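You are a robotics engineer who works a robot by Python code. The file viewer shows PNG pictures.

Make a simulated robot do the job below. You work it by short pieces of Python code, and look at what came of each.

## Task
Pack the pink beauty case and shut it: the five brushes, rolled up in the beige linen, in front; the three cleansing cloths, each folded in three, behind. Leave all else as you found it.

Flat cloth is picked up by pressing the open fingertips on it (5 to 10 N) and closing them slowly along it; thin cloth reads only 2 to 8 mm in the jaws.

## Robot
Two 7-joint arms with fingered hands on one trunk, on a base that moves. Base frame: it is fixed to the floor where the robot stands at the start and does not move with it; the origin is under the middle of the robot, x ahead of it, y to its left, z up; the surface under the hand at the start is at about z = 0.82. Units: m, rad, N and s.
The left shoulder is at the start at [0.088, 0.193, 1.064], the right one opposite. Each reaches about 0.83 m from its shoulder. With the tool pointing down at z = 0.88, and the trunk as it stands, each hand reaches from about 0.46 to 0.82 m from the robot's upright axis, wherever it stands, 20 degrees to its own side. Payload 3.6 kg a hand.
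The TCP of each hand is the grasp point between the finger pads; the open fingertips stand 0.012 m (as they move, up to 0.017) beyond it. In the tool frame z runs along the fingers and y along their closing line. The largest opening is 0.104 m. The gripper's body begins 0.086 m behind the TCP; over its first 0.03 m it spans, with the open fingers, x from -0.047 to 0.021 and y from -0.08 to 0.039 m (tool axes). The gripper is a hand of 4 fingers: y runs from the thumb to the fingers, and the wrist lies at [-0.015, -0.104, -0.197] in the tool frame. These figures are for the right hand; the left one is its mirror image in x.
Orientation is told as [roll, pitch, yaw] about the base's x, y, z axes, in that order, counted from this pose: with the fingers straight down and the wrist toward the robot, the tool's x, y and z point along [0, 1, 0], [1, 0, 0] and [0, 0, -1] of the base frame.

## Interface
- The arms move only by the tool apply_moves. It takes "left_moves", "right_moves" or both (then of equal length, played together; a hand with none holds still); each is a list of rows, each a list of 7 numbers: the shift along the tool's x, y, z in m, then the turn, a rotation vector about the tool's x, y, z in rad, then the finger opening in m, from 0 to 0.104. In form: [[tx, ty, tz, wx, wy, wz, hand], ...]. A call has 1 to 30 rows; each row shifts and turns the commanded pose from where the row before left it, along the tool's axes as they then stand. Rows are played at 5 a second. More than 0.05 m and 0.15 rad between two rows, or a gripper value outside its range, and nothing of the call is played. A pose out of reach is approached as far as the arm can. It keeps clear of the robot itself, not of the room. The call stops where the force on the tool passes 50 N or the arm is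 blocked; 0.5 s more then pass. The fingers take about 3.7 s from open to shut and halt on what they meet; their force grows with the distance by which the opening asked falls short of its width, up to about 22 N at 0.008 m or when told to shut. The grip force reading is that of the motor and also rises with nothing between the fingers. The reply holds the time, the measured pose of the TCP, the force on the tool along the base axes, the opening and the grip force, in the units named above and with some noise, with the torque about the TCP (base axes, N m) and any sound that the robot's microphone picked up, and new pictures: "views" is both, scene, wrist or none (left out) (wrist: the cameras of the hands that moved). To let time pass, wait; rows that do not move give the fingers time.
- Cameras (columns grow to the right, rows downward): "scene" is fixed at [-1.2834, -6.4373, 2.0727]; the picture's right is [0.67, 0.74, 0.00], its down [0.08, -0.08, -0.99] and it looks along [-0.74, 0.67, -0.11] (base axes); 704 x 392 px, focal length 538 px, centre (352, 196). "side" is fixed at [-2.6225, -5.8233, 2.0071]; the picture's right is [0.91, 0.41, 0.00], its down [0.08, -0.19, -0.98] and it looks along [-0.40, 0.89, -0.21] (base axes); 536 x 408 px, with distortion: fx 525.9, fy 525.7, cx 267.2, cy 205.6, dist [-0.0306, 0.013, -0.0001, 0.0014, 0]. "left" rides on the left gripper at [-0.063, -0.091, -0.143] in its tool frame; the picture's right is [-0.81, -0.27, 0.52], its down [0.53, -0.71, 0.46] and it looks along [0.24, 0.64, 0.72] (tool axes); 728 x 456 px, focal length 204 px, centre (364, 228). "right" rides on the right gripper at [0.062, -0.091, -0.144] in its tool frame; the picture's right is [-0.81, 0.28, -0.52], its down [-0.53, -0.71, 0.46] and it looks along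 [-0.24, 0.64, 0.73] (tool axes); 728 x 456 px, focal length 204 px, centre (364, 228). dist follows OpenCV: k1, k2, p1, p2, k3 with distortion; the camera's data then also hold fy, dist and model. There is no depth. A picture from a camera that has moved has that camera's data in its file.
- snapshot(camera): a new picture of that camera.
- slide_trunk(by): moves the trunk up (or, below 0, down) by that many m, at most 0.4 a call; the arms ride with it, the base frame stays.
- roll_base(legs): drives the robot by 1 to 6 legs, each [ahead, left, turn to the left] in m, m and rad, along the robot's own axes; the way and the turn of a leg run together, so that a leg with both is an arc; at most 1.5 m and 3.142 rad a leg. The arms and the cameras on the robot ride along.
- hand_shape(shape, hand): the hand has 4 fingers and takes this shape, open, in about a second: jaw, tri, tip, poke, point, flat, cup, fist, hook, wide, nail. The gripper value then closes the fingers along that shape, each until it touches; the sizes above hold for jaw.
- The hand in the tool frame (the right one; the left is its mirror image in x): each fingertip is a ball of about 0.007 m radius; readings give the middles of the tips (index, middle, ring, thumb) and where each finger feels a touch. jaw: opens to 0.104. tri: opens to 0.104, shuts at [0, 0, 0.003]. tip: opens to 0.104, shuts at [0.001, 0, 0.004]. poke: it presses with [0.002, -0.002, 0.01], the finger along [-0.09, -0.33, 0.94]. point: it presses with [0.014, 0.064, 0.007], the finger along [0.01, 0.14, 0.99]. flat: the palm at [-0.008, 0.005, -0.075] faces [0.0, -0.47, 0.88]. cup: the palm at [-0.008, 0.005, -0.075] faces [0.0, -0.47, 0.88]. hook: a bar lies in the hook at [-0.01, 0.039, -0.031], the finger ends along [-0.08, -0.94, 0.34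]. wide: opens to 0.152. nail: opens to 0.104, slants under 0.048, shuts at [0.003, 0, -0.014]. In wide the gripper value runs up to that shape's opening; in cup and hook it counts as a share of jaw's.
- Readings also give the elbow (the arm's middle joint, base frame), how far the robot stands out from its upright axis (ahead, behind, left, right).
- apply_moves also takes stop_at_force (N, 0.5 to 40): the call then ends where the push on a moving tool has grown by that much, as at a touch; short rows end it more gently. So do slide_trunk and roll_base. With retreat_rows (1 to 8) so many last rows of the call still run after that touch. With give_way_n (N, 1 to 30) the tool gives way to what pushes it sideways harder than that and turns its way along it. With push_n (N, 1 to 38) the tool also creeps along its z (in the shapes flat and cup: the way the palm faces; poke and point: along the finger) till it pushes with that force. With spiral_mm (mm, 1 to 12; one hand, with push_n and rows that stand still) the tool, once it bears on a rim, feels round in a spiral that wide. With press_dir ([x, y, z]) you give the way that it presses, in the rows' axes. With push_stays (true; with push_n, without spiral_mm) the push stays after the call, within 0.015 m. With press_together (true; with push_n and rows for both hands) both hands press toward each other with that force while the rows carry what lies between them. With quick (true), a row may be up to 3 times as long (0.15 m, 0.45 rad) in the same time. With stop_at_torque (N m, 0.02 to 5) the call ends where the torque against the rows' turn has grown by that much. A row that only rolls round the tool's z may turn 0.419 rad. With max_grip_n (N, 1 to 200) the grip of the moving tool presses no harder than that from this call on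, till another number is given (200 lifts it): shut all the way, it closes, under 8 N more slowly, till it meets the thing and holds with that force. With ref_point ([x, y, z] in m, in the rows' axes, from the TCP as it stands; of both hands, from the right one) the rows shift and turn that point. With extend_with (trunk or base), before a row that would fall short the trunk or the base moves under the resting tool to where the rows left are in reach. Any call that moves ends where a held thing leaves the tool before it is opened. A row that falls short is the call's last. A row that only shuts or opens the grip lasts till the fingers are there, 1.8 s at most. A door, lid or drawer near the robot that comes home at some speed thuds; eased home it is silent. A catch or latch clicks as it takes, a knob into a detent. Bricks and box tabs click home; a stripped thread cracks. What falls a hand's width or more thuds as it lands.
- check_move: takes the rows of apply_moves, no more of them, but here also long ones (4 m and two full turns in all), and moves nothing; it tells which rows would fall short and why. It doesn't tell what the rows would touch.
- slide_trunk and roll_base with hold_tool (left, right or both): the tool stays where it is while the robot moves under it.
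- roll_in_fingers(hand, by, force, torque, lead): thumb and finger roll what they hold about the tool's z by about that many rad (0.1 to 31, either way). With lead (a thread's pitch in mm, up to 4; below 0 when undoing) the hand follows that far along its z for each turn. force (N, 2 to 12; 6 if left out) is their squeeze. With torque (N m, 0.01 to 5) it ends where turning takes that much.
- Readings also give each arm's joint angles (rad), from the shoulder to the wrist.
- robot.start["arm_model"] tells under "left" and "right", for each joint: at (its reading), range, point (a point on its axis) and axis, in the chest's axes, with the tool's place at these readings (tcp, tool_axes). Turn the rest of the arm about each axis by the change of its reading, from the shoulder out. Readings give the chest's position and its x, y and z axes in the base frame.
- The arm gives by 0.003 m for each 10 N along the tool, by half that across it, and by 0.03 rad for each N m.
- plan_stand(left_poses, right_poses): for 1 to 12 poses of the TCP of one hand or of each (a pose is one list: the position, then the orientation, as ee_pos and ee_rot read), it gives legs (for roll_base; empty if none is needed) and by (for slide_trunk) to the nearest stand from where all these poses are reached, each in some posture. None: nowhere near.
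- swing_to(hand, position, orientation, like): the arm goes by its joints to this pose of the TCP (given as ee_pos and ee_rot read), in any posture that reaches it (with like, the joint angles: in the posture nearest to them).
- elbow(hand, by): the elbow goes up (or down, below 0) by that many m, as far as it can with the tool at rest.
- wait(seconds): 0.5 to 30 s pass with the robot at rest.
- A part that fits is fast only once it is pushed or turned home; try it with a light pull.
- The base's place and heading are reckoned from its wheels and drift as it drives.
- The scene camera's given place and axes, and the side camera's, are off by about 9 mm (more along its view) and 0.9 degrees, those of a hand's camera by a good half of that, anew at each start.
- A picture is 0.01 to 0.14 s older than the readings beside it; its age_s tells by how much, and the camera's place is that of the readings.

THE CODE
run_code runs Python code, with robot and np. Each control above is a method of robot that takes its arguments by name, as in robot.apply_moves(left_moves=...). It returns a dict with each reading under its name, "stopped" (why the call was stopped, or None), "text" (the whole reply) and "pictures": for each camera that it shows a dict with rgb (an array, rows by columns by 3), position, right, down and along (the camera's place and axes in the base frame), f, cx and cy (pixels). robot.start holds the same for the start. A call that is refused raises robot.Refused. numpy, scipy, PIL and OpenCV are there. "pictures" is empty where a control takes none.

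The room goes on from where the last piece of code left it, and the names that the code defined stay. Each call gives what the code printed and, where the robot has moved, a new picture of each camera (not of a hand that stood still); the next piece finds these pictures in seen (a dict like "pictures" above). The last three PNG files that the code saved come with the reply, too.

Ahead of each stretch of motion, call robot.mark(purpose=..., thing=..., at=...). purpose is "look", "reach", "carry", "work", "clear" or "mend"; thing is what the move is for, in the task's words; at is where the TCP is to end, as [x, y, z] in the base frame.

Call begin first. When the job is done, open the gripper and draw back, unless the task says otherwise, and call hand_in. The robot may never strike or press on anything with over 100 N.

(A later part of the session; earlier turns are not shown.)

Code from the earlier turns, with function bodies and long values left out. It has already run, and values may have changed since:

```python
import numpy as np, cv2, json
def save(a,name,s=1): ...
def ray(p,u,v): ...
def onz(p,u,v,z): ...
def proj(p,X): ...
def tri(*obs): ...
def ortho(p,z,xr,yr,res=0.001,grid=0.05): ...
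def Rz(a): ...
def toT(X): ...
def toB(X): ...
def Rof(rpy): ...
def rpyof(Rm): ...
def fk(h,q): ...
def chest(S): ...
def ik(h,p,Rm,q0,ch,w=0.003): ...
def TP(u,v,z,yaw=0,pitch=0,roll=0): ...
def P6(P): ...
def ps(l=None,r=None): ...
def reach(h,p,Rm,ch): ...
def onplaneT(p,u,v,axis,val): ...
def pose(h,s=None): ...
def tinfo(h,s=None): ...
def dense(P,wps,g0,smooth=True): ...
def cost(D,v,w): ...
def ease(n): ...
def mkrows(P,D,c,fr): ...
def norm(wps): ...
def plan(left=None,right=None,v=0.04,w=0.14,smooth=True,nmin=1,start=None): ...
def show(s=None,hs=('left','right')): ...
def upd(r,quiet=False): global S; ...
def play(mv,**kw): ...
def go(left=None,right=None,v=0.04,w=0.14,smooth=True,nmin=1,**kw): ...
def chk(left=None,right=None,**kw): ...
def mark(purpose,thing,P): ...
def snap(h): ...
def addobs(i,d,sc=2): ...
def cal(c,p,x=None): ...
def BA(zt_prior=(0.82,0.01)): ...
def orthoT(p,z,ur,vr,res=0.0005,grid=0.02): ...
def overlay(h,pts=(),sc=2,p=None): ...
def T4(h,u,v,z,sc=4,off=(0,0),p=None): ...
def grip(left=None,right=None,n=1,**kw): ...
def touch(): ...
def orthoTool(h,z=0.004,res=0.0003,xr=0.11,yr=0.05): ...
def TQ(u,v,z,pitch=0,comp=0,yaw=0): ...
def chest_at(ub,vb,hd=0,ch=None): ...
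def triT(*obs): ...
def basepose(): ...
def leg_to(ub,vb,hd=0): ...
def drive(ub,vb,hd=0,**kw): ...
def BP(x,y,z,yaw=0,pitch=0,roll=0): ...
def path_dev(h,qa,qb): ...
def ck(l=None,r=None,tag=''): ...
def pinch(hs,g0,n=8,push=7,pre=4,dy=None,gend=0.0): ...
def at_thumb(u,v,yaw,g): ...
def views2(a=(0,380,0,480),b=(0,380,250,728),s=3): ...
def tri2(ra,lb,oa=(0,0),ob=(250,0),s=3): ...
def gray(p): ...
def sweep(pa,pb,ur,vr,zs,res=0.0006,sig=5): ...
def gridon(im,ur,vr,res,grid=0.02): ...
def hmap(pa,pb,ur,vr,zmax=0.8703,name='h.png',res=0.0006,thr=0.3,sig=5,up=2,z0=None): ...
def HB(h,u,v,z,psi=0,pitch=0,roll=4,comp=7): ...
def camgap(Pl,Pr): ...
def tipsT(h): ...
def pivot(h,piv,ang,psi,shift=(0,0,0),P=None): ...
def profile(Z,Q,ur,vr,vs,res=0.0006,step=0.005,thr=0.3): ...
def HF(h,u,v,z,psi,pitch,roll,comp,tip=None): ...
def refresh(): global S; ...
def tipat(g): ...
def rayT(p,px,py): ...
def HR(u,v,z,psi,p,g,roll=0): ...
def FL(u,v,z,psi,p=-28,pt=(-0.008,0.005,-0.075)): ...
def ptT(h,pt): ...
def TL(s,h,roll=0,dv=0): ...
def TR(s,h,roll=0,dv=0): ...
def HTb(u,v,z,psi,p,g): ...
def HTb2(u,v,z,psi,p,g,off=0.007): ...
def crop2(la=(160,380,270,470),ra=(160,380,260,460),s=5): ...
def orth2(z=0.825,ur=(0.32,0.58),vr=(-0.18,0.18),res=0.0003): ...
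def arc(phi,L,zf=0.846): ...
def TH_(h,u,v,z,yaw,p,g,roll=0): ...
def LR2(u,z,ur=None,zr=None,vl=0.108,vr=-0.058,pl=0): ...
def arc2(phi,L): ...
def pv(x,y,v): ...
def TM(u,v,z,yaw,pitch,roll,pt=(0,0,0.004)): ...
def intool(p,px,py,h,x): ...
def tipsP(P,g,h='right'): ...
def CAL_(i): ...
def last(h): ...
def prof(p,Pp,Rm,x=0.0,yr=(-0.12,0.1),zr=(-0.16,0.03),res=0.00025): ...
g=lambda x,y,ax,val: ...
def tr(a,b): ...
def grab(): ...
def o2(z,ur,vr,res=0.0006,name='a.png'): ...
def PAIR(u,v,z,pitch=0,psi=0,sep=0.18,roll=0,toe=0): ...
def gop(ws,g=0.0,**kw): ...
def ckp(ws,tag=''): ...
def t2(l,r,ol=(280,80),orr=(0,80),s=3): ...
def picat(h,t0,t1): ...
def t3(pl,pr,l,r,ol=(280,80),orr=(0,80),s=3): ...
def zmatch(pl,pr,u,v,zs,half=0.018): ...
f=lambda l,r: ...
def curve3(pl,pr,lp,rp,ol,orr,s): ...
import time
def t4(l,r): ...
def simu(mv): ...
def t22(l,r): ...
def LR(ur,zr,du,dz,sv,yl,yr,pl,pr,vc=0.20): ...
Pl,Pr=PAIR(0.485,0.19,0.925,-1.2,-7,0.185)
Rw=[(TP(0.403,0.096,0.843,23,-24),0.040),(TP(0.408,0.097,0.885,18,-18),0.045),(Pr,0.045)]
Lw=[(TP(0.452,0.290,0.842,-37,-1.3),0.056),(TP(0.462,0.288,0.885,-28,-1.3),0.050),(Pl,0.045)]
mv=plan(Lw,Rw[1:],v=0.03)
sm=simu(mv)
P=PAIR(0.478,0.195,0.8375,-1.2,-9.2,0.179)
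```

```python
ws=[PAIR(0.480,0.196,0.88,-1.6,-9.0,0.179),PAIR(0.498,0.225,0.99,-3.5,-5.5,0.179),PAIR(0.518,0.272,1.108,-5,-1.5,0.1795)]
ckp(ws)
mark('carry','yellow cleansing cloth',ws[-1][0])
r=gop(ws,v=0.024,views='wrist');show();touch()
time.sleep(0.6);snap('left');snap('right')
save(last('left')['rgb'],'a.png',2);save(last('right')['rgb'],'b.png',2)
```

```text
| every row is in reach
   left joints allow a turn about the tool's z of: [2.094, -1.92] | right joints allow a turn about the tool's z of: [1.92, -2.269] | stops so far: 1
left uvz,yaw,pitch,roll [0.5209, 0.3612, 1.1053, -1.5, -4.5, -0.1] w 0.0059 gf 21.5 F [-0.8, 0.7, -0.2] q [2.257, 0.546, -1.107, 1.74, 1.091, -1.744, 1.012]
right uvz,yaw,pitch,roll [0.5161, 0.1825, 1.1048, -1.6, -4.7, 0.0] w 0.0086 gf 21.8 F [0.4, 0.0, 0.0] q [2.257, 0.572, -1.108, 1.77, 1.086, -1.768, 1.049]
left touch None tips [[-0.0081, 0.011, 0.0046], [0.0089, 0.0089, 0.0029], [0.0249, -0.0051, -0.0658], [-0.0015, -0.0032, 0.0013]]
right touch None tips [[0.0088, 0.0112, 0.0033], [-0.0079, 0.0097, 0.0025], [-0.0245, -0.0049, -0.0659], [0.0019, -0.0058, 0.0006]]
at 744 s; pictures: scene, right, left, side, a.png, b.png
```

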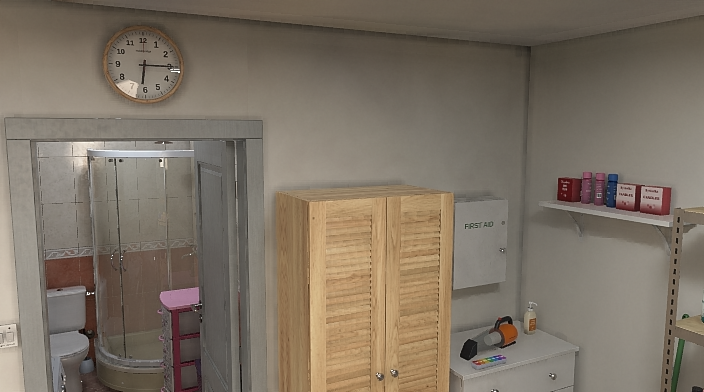

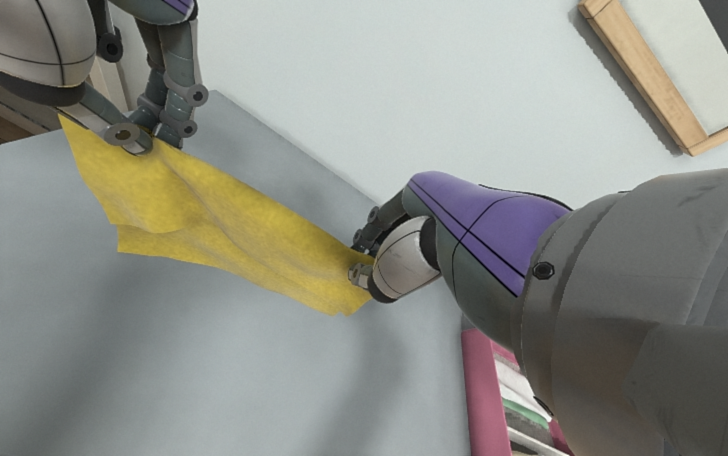

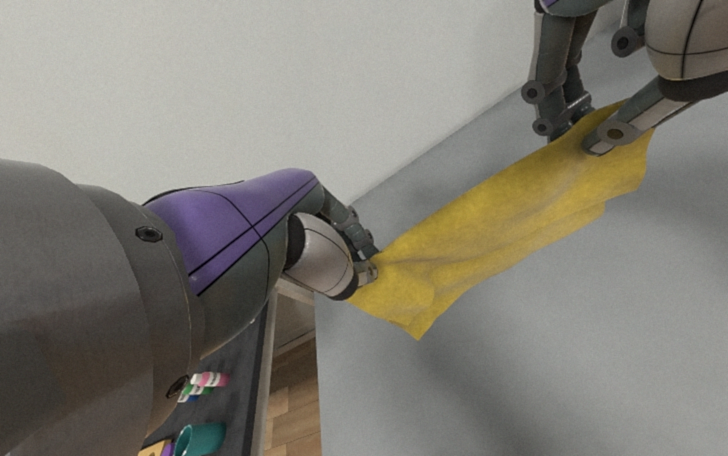

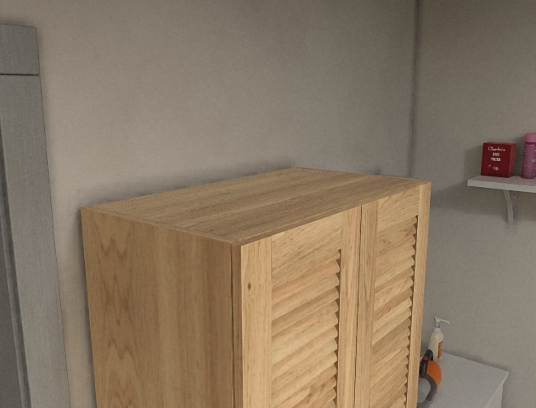

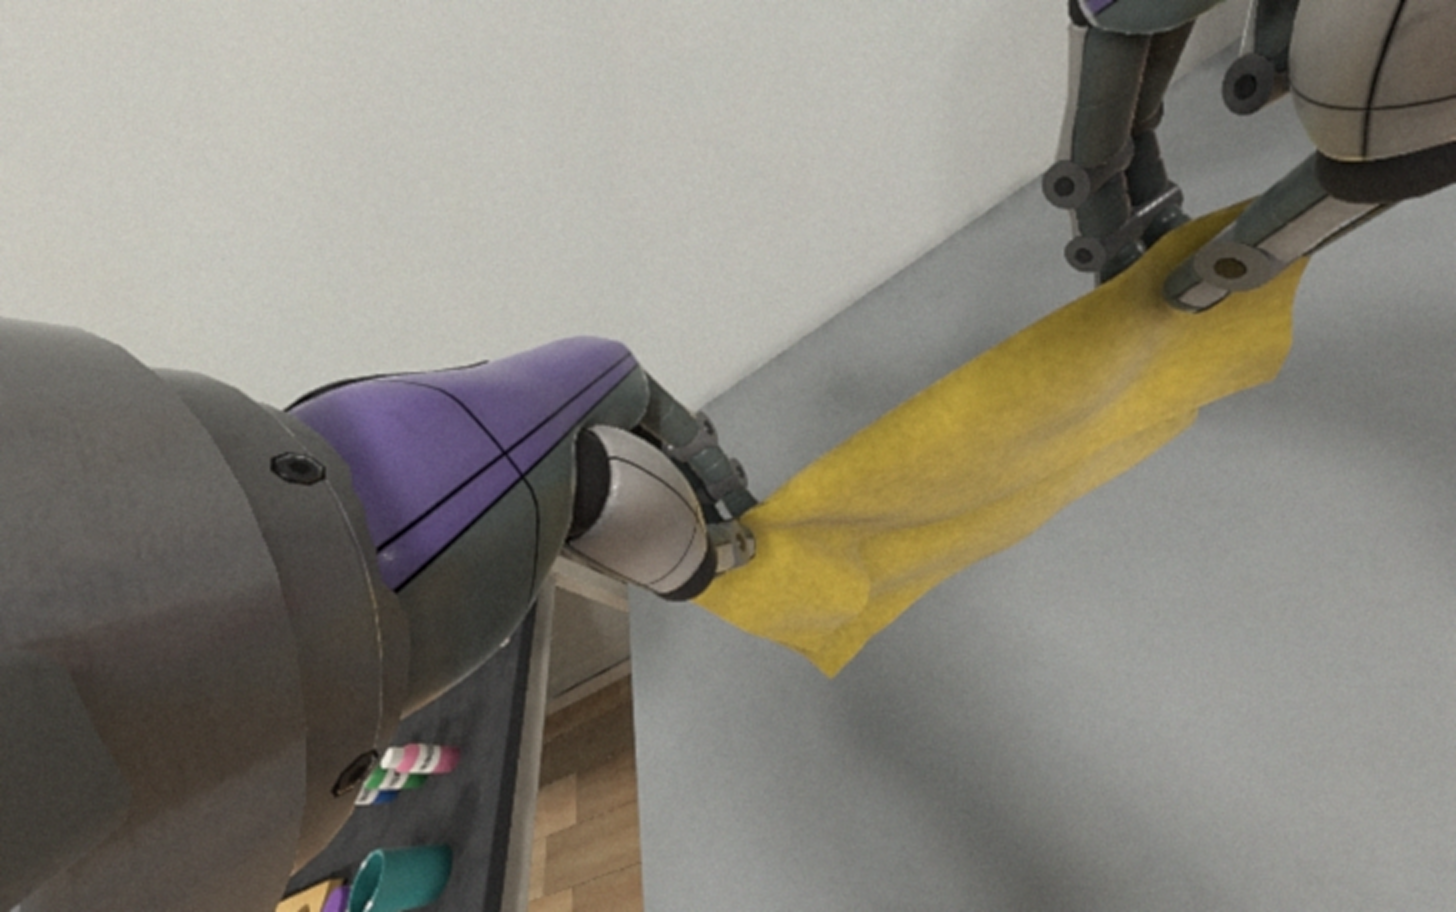

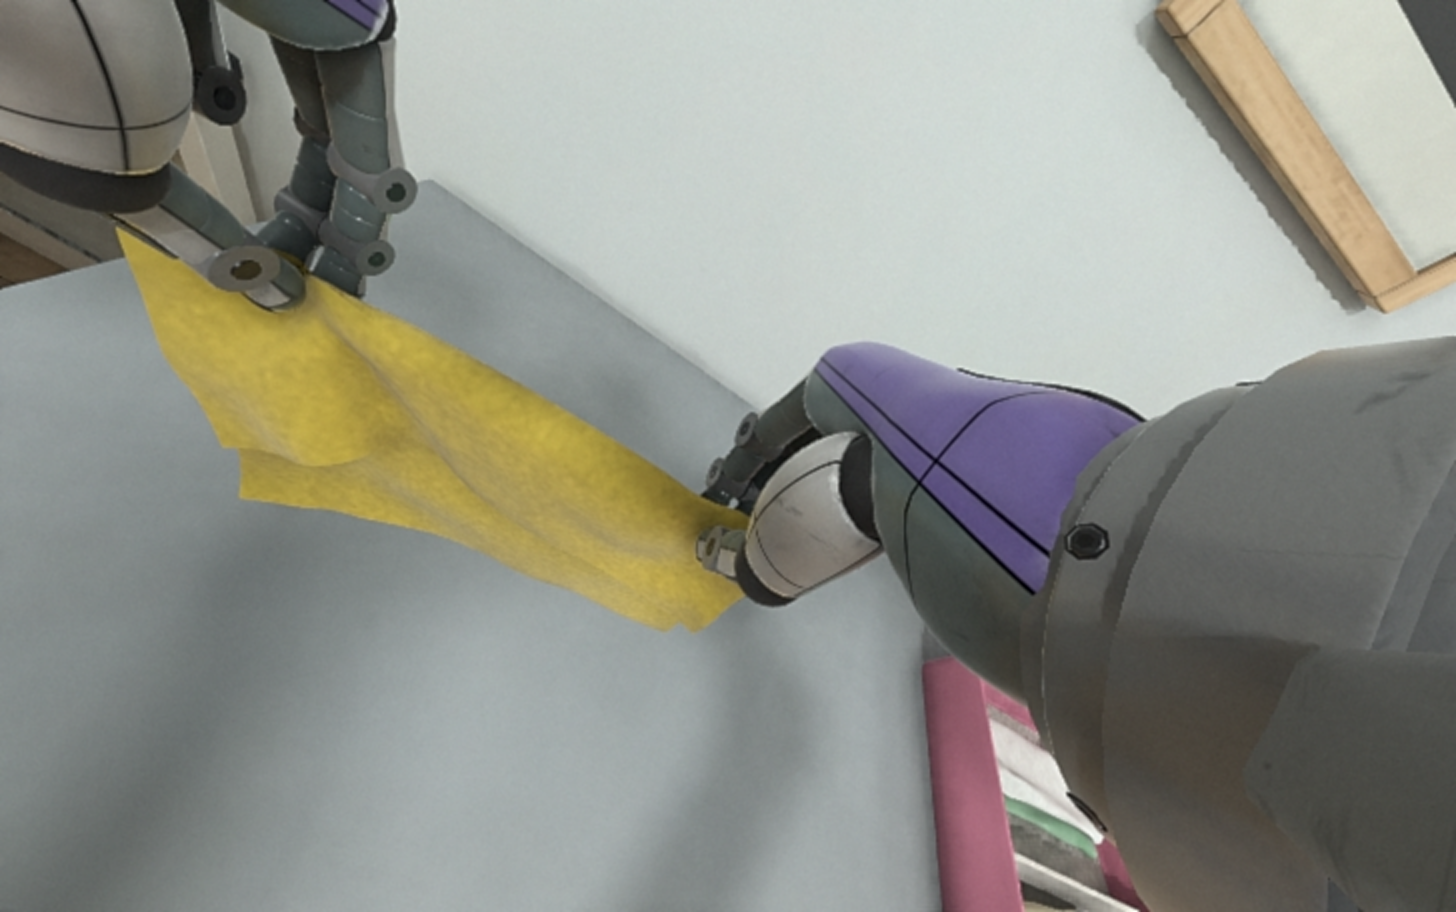

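```python
mark('carry','yellow cleansing cloth',TP(0.595,-0.38,1.106))
r=drive(0.02,-0.468,0);show();touch()
time.sleep(0.8);snap('left');snap('right')
o2(0.901,(0.36,0.76),(-0.68,-0.28),name='c.png')
save(last('left')['rgb'],'a.png',2);save(last('right')['rgb'],'b.png',2)
```

```text
stops so far: 1
base [ 0.0252 -0.463   0.1458]
left uvz,yaw,pitch,roll [0.6006, -0.3764, 1.105, -1.1, -4.6, -0.0] w 0.0059 gf 22.2 F [-1.0, 0.5, 0.3] q [2.255, 0.548, -1.108, 1.742, 1.089, -1.744, 1.012]
right uvz,yaw,pitch,roll [0.5972, -0.5554, 1.1046, -1.1, -4.8, 0.0] w 0.0086 gf 22.3 F [0.5, 0.2, 0.3] q [2.257, 0.572, -1.108, 1.772, 1.084, -1.766, 1.051]
left touch None tips [[-0.0081, 0.011, 0.0046], [0.0089, 0.0089, 0.0029], [0.0249, -0.0051, -0.0658], [-0.0015, -0.0032, 0.0013]]
right touch None tips [[0.0088, 0.0112, 0.0033], [-0.0079, 0.0097, 0.0025], [-0.0245, -0.0049, -0.0659], [0.0019, -0.0058, 0.0006]]
at 752 s; pictures: scene, right, left, side, c.png, a.png, b.png
```

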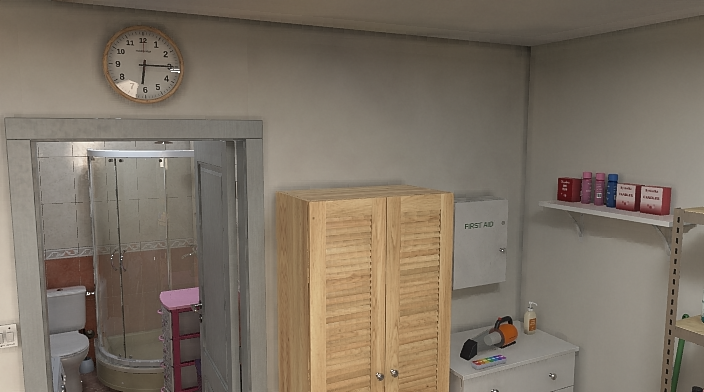

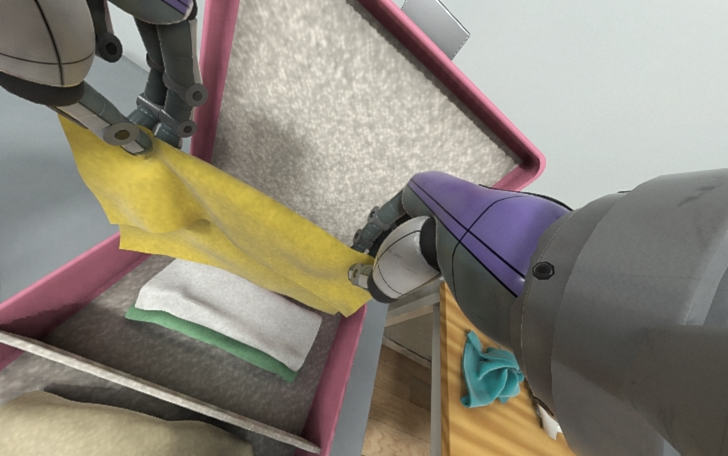

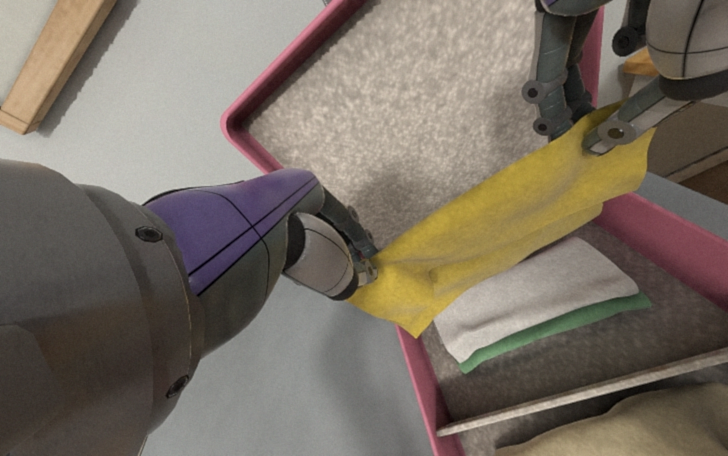

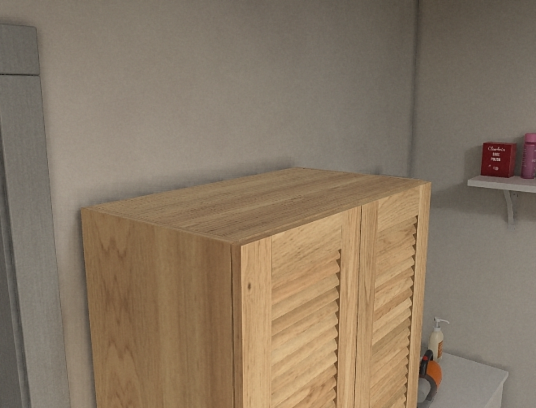

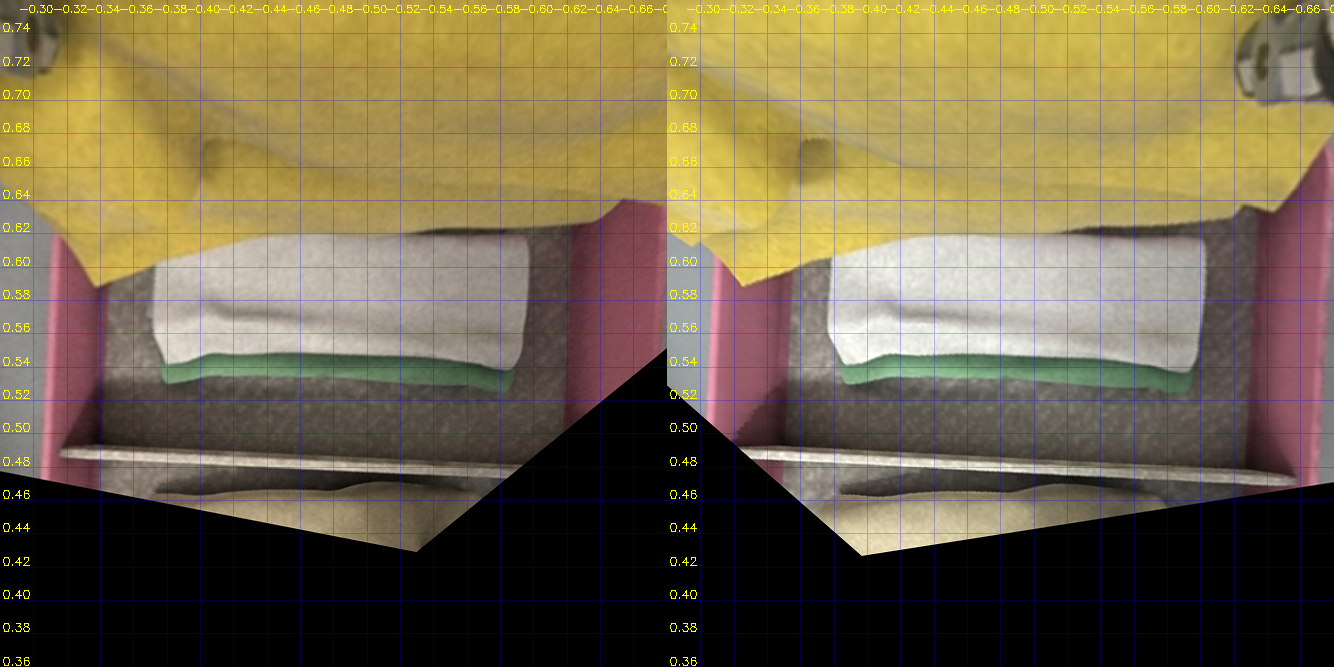

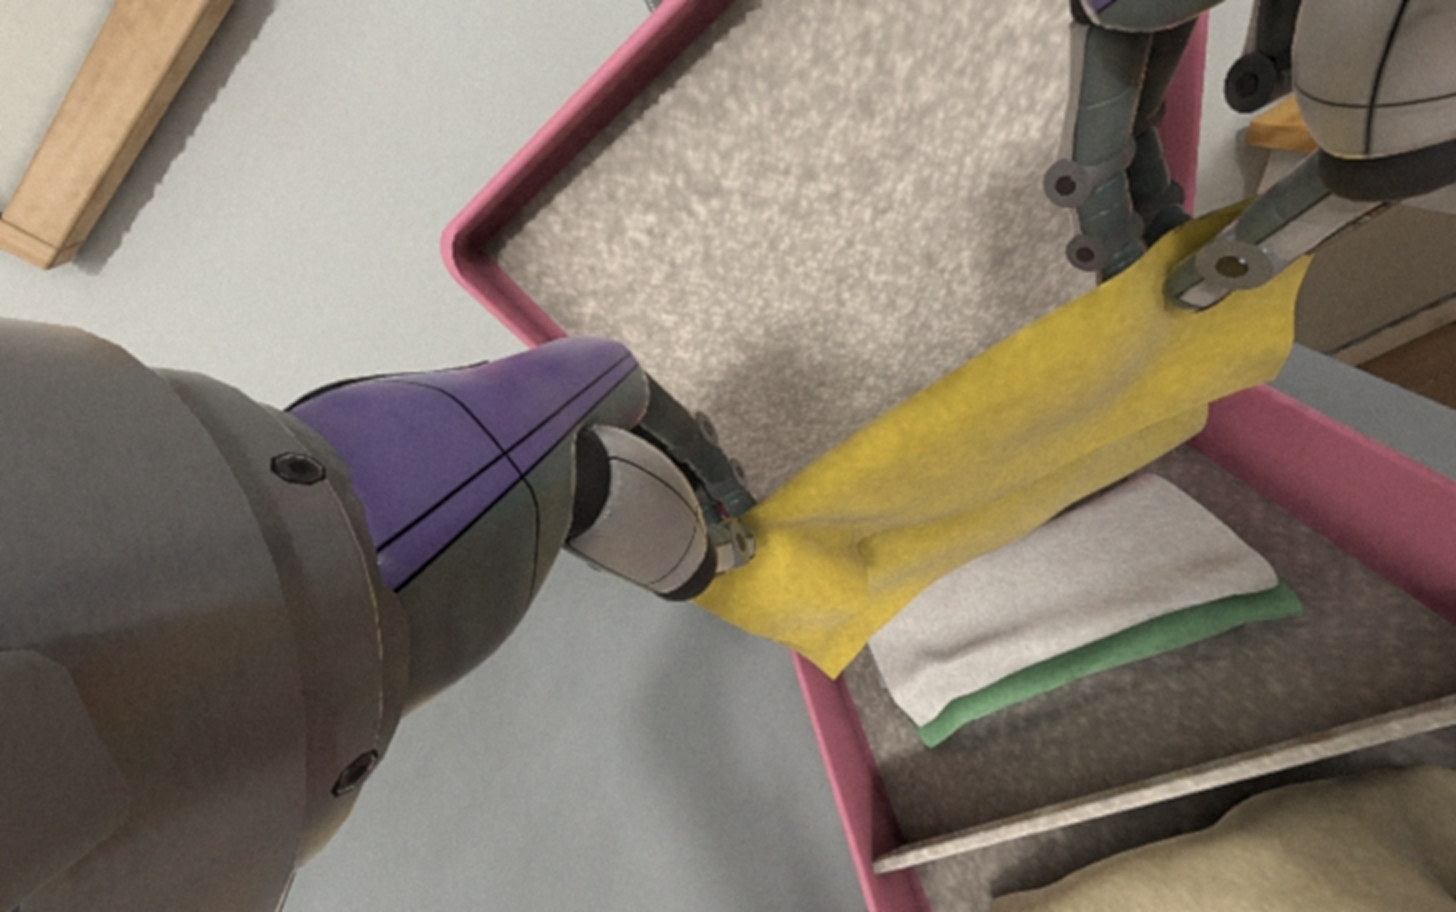

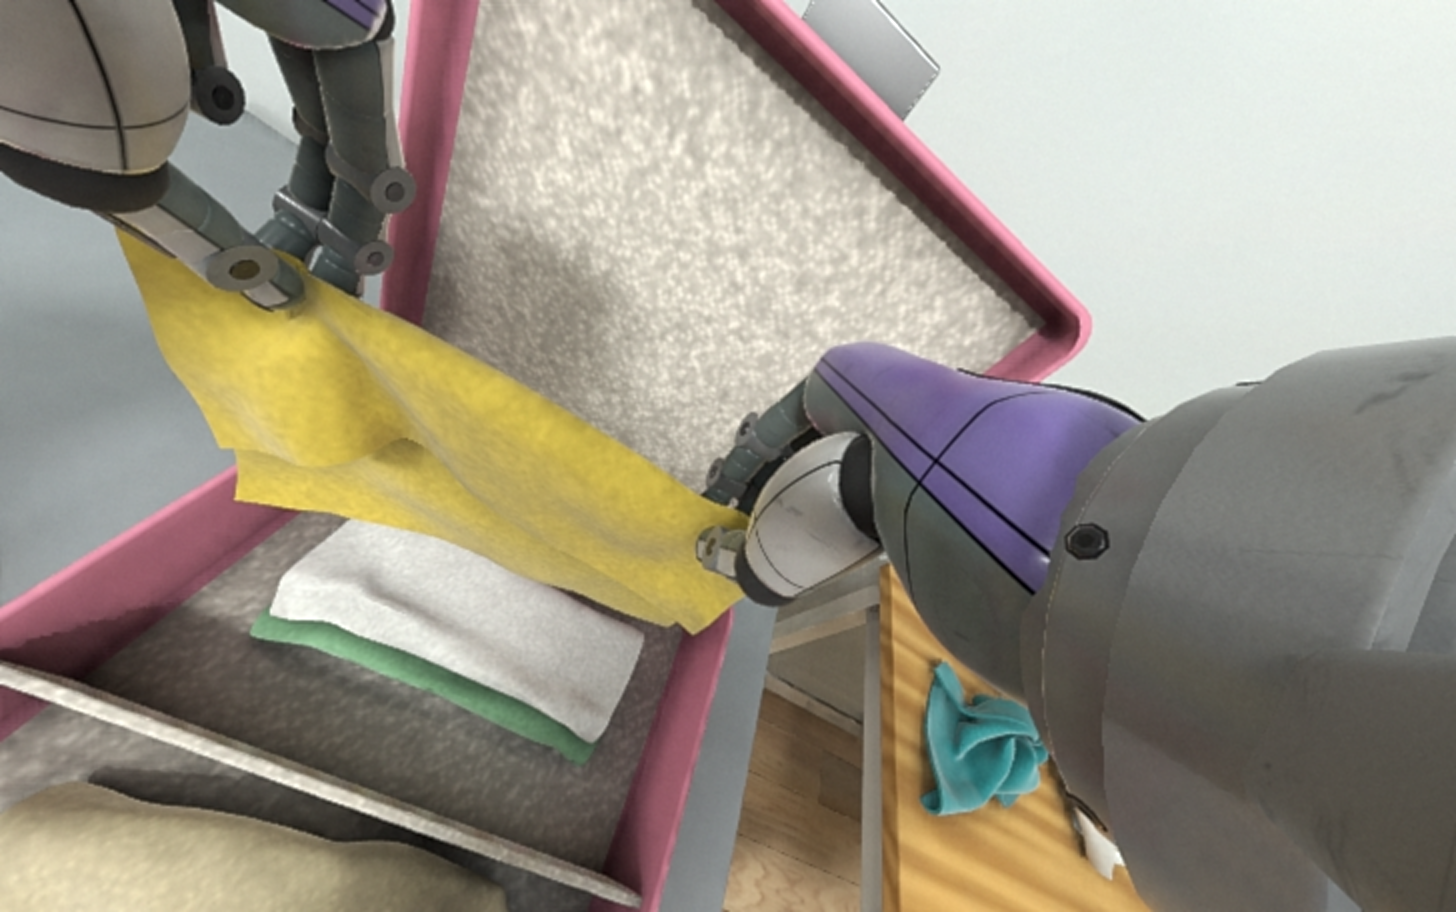

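```python
def tf(l,r): return t2(l,r,(0,0),(0,0),2)
print('bottom L',tf((833,678),(236,498)))
print('bottom R',tf((1205,428),(668,629)))
print('flap L',tf((800,648),(222,446)),'flap R',tf((1275,378),(695,632)))
print('white nearL',tf((920,725),(272,612)),'nearR',tf((1278,584),(595,742)),'farR',tf((1155,475),(643,634)))
o2(0.856,(0.44,0.76),(-0.68,-0.28),name='c.png')
```

```text
bottom L ([0.5739, -0.3541, 0.9595], 0.0003)
bottom R ([0.5987, -0.5921, 0.9782], 0.0)
flap L ([0.5792, -0.3575, 1.0089], 0.0024) flap R ([0.5805, -0.5859, 1.0378], 0.0004)
white nearL ([0.5482, -0.3736, 0.8606], 0.0003) nearR ([0.544, -0.6071, 0.8543], 0.0) farR ([0.6252, -0.608, 0.8745], 0.0006)
at 752 s; pictures: c.png
```

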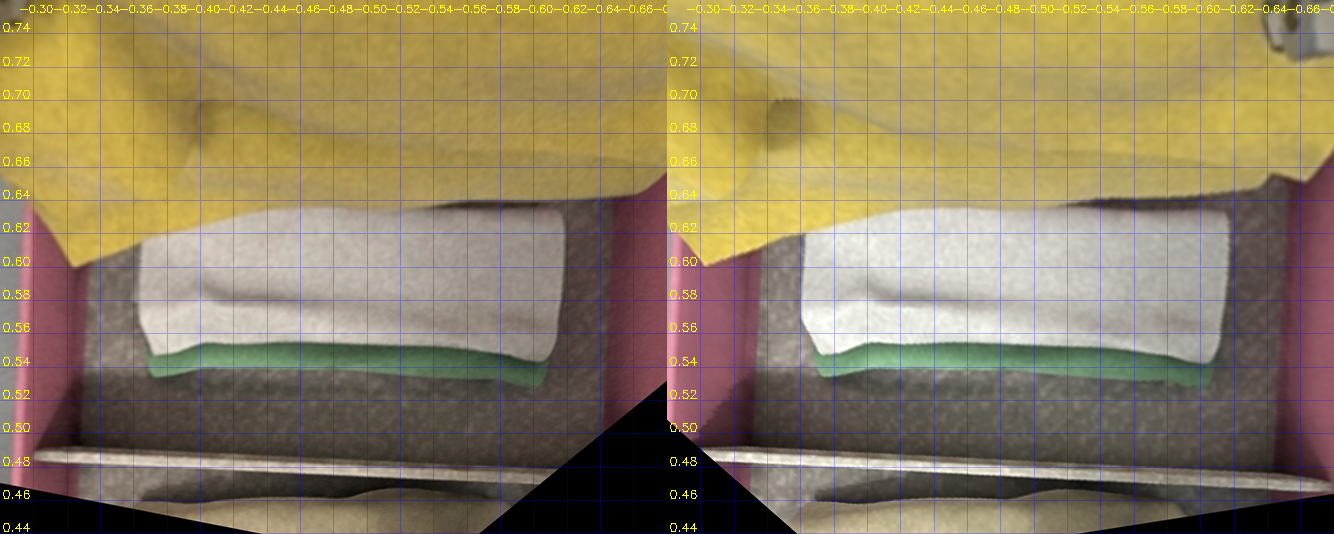

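```python
VC=-0.486;PS=-2.5
def PY(u,z,p): return PAIR(u,VC,z,p,PS,0.1795)
ws=[PAIR(0.575,-0.478,1.065,-7,-2,0.1795),PY(0.557,1.022,-10),PY(0.567,1.007,-11),PY(0.598,0.979,-16),PY(0.634,0.943,-23),PY(0.651,0.925,-27)]
ckp(ws)
mark('work','yellow cleansing cloth',ws[-1][0])
r=gop(ws[:4],v=0.018,views='wrist');show()
snap('left');snap('right')
save(last('left')['rgb'],'a.png',2);save(last('right')['rgb'],'b.png',2)
o2(0.862,(0.44,0.76),(-0.68,-0.28),name='c.png')
```

```text
| every row is in reach
   left joints allow a turn about the tool's z of: [3.84, -1.92] | right joints allow a turn about the tool's z of: [1.745, -4.014] | stops so far: 1
left uvz,yaw,pitch,roll [0.6023, -0.3963, 0.9789, -2.5, -15.8, 0.1] w 0.0059 gf 22.7 F [-0.9, 0.2, 0.0] q [1.981, 0.639, -1.271, 2.047, 0.665, -1.541, 1.241]
right uvz,yaw,pitch,roll [0.594, -0.5757, 0.9785, -2.4, -15.7, -0.0] w 0.0035 gf 21.5 F [0.4, 0.0, 0.3] q [1.962, 0.766, -1.244, 2.126, 0.674, -1.571, 1.269]
at 756 s; pictures: scene, right, left, side, a.png, b.png, c.png
```

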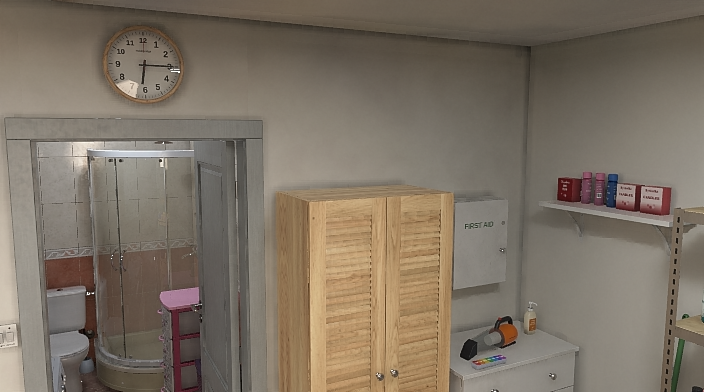

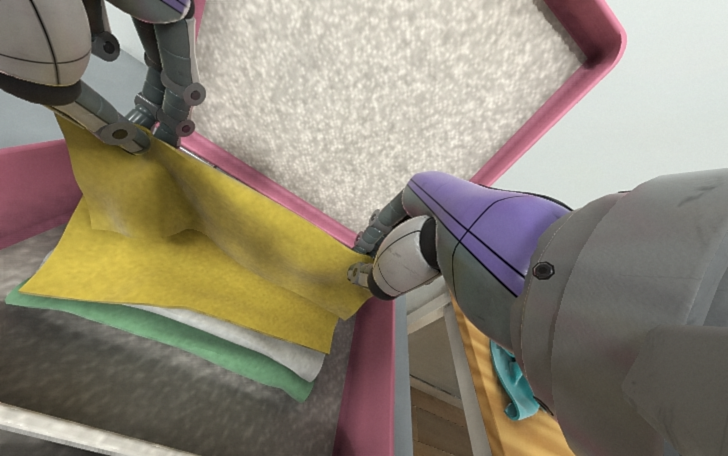

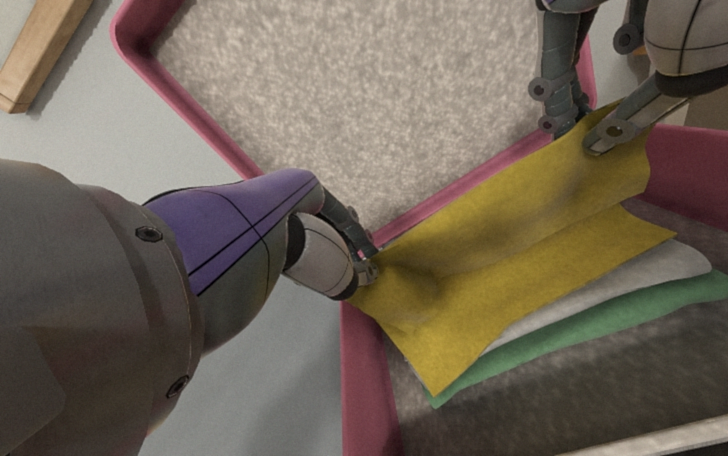

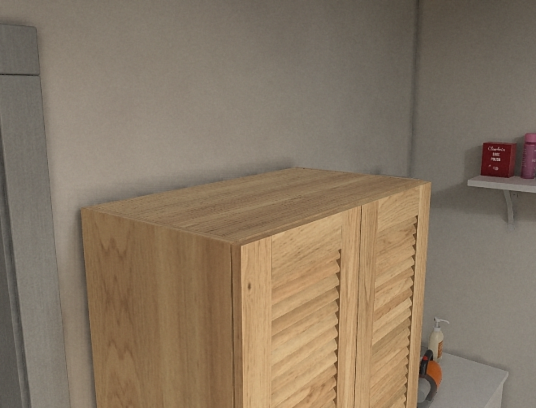

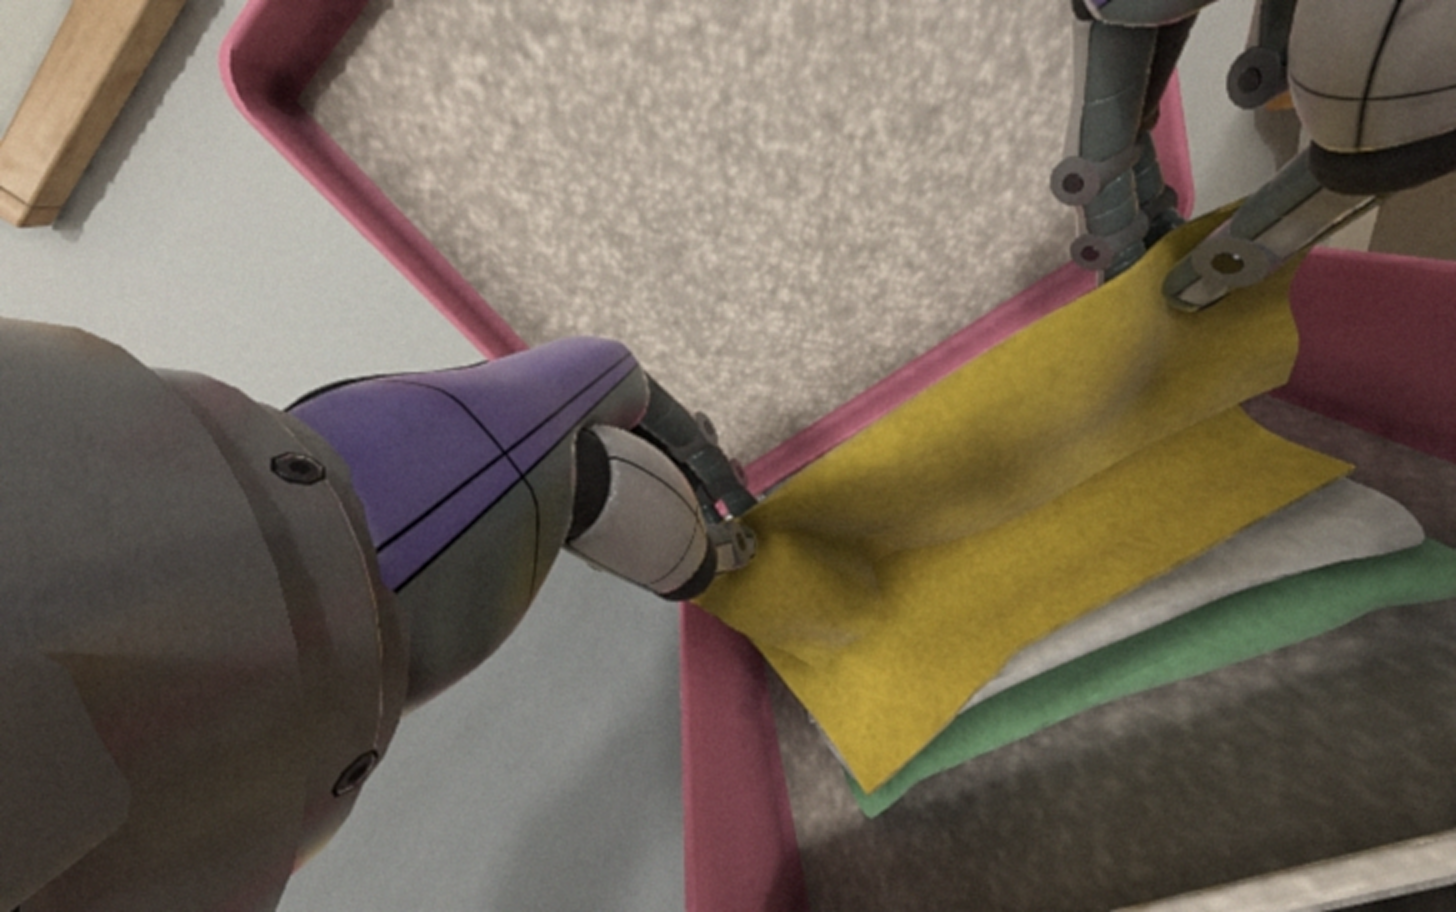

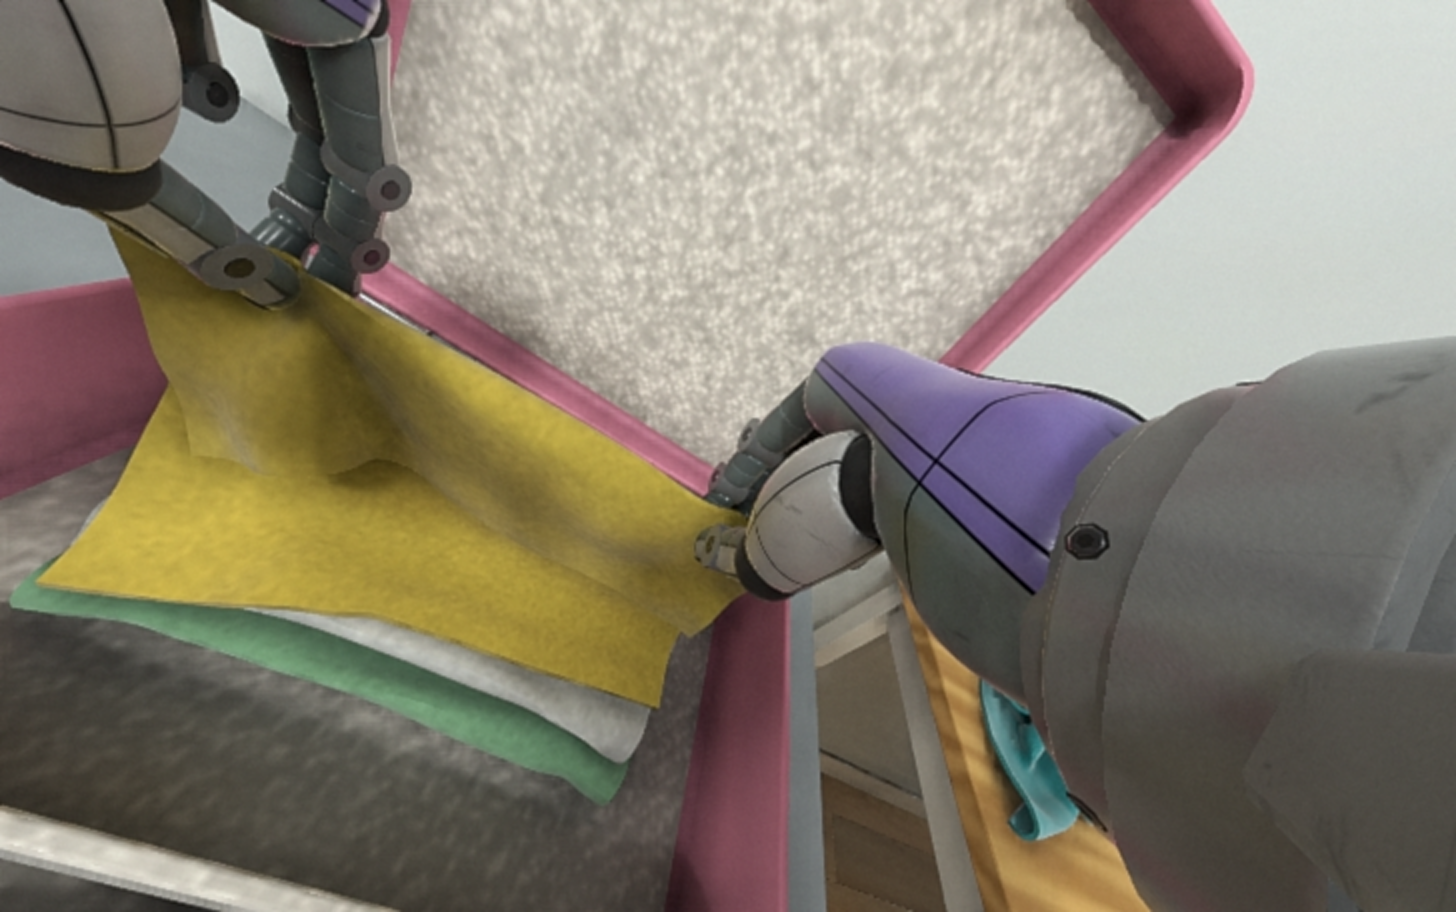

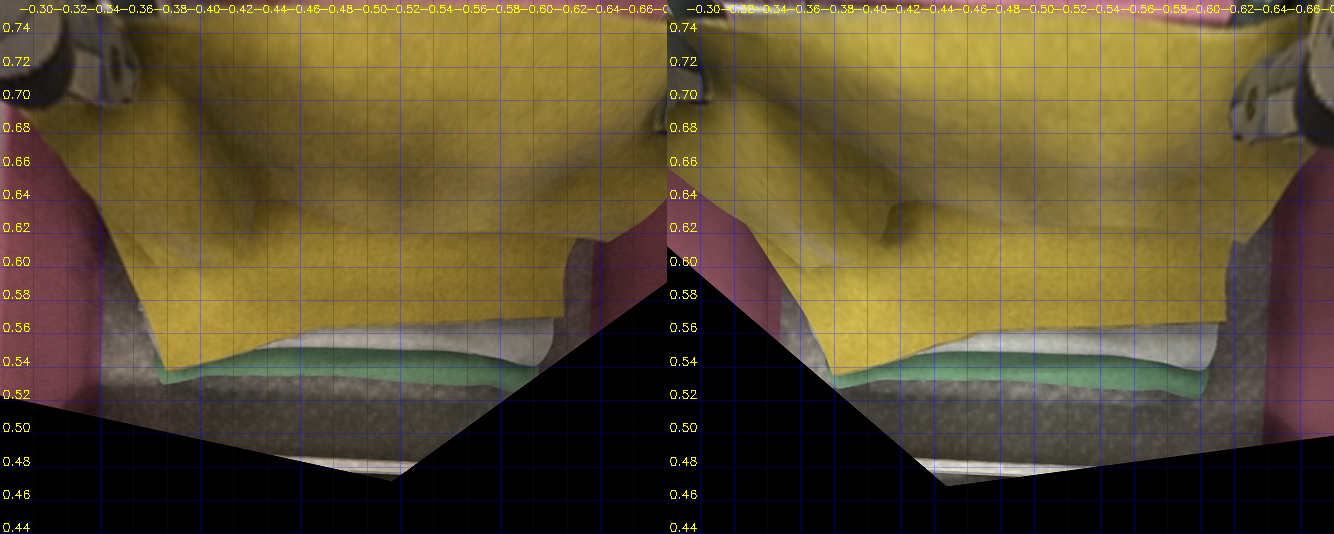

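```python
pl,pr=last('left'),last('right')
print('left edge');curve3(pl,pr,[(870,792),(840,750),(815,715),(780,670),(750,635),(720,615),(695,600)],[(38,584),(80,540),(125,470),(150,420),(168,385),(155,350),(140,300),(108,220)],(0,0),(0,0),2)
print('right edge');curve3(pl,pr,[(1353,467),(1300,448),(1265,428),(1242,405)],[(660,708),(668,670),(678,635),(690,600)],(0,0),(0,0),2)
print('right flap');curve3(pl,pr,[(1287,382),(1297,345),(1290,305),(1300,262)],[(692,636),(715,620),(745,592),(770,560)],(0,0),(0,0),2)
print('left flap corner',tf((825,672),(190,455)),tf((800,660),(190,455)))
save(pl['rgb'][250:410,330:490],'a.png',6);save(pr['rgb'][90:310,0:220],'b.png',4)
```

```text
left edge
(870, 792) ([0.5356, -0.3839, 0.8706], 0.0001)
(840, 750) ([0.5523, -0.3789, 0.8766], 0.0)
(815, 715) ([0.5646, -0.3771, 0.8897], 0.0001)
(780, 670) ([0.5801, -0.3743, 0.91], 0.0)
(750, 635) ([0.5781, -0.3813, 0.9479], 0.0)
(720, 615) ([0.5771, -0.3809, 0.9695], 0.0001)
(695, 600) ([0.5751, -0.3811, 0.9863], 0.0)
right edge
(1353, 467) ([0.5687, -0.6135, 0.8672], 0.0)
(1300, 448) ([0.5854, -0.6151, 0.8639], 0.0)
(1265, 428) ([0.5965, -0.6132, 0.8704], 0.0001)
(1242, 405) ([0.6006, -0.6071, 0.8874], 0.0)
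right flap
(1287, 382) ([0.586, -0.6049, 0.9106], 0.0)
(1297, 345) ([0.5856, -0.6055, 0.9281], 0.0)
(1290, 305) ([0.5919, -0.6092, 0.9404], 0.0001)
(1300, 262) ([0.5877, -0.6043, 0.9617], 0.0)
left flap corner ([0.5691, -0.3958, 0.9114], 0.0002) ([0.5878, -0.3784, 0.8872], 0.0045)
at 756 s; pictures: a.png, b.png
```

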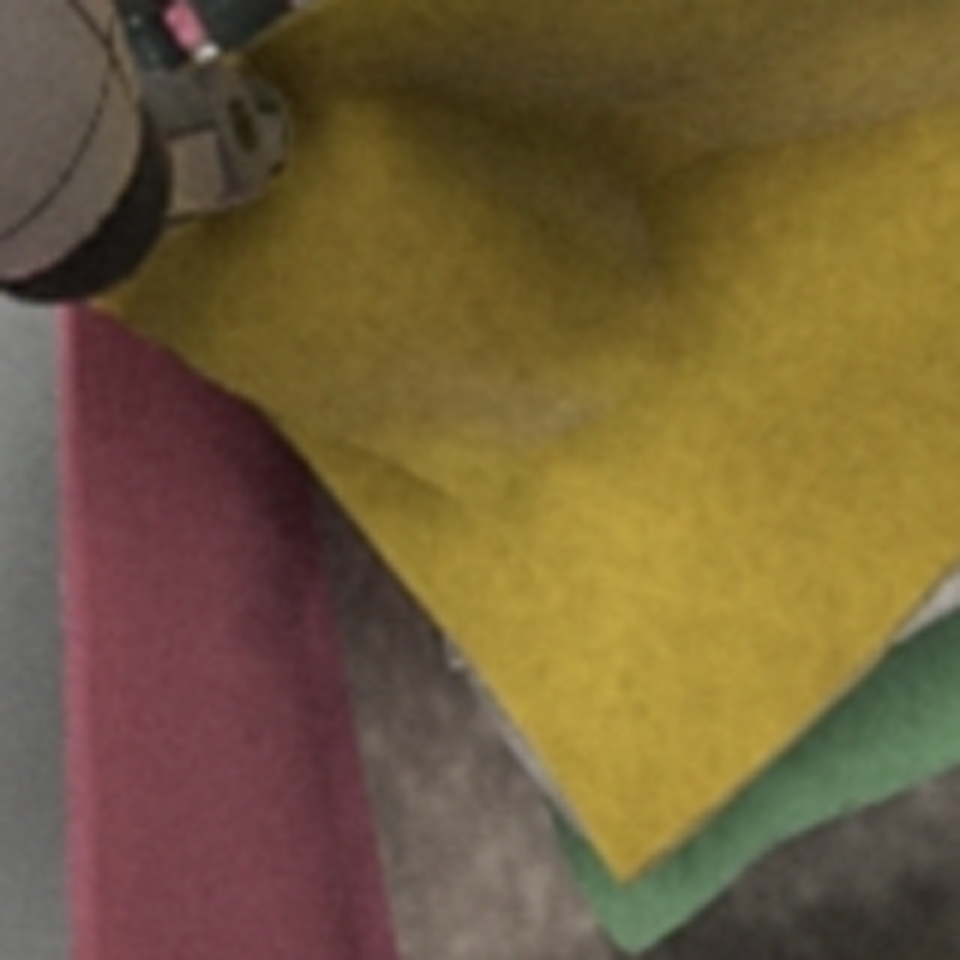

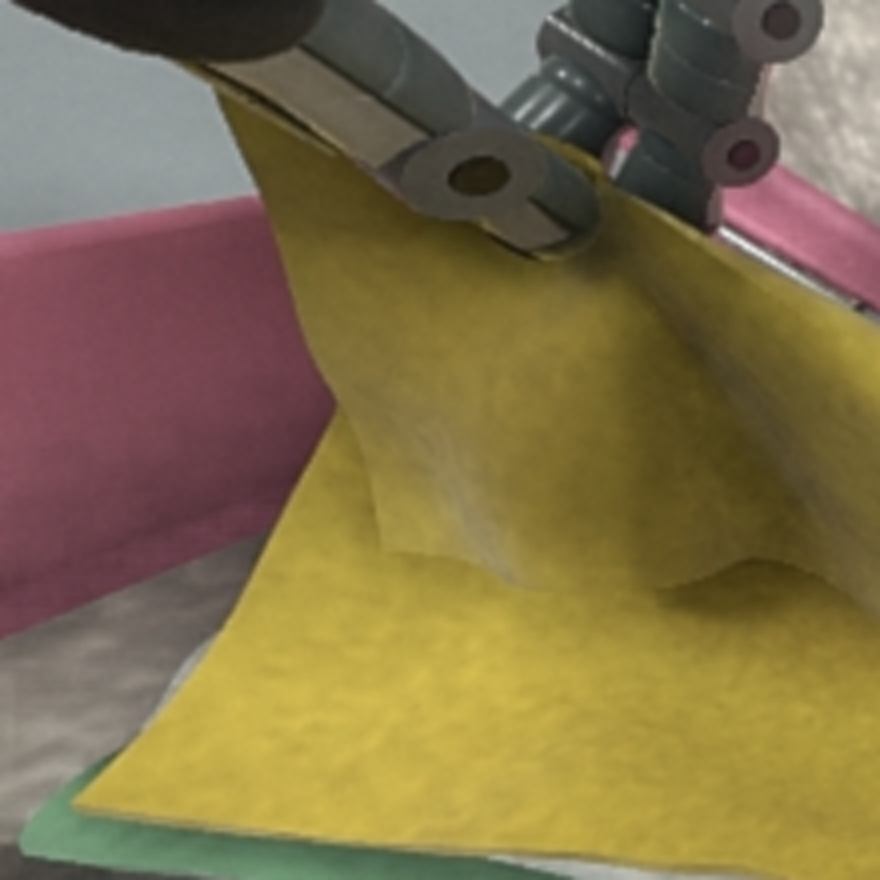

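```python
def P2(ul,zl,ur,zr,p,sep=0.179,vc=VC):
    dv=np.sqrt(sep**2-(ul-ur)**2-(zl-zr)**2);ps_=-np.degrees(np.arctan2(ul-ur,dv))
    return TP(ul,vc+dv/2,zl,ps_,p),TP(ur,vc-dv/2,zr,ps_,p)
ws=[P2(0.636,0.968,0.620,0.955,-21),P2(0.660,0.948,0.642,0.934,-26),P2(0.661,0.925,0.649,0.921,-28)]
ckp(ws)
r=gop(ws,v=0.016,views='wrist');show();touch()
snap('left');snap('right')
save(last('left')['rgb'],'a.png',2);save(last('right')['rgb'],'b.png',2)
o2(0.866,(0.44,0.76),(-0.68,-0.28),name='c.png')
```

```text
| every row is in reach
   left joints allow a turn about the tool's z of: [1.047, -1.92] | right joints allow a turn about the tool's z of: [0.873, -1.222] | stops so far: 1
left uvz,yaw,pitch,roll [0.6611, -0.3968, 0.9251, -3.9, -28.1, -0.4] w 0.0059 gf 21.8 F [-1.4, 0.1, 0.4] q [1.824, 0.642, -1.365, 1.93, 0.269, -1.258, 1.309]
right uvz,yaw,pitch,roll [0.6501, -0.5748, 0.9217, -3.9, -28.3, 0.1] w 0.0031 gf 22.1 F [0.4, 0.7, 0.4] q [1.827, 0.735, -1.393, 2.009, 0.237, -1.37, 1.403]
left touch None tips [[-0.0081, 0.011, 0.0046], [0.0089, 0.0089, 0.0029], [0.0249, -0.0051, -0.0658], [-0.0015, -0.0032, 0.0013]]
right touch None tips [[0.0074, 0.0108, 0.0052], [-0.0049, 0.0103, 0.0041], [-0.0245, -0.0049, -0.0659], [0.0023, -0.0053, 0.0011]]
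at 758 s; pictures: scene, right, left, side, a.png, b.png, c.png
```

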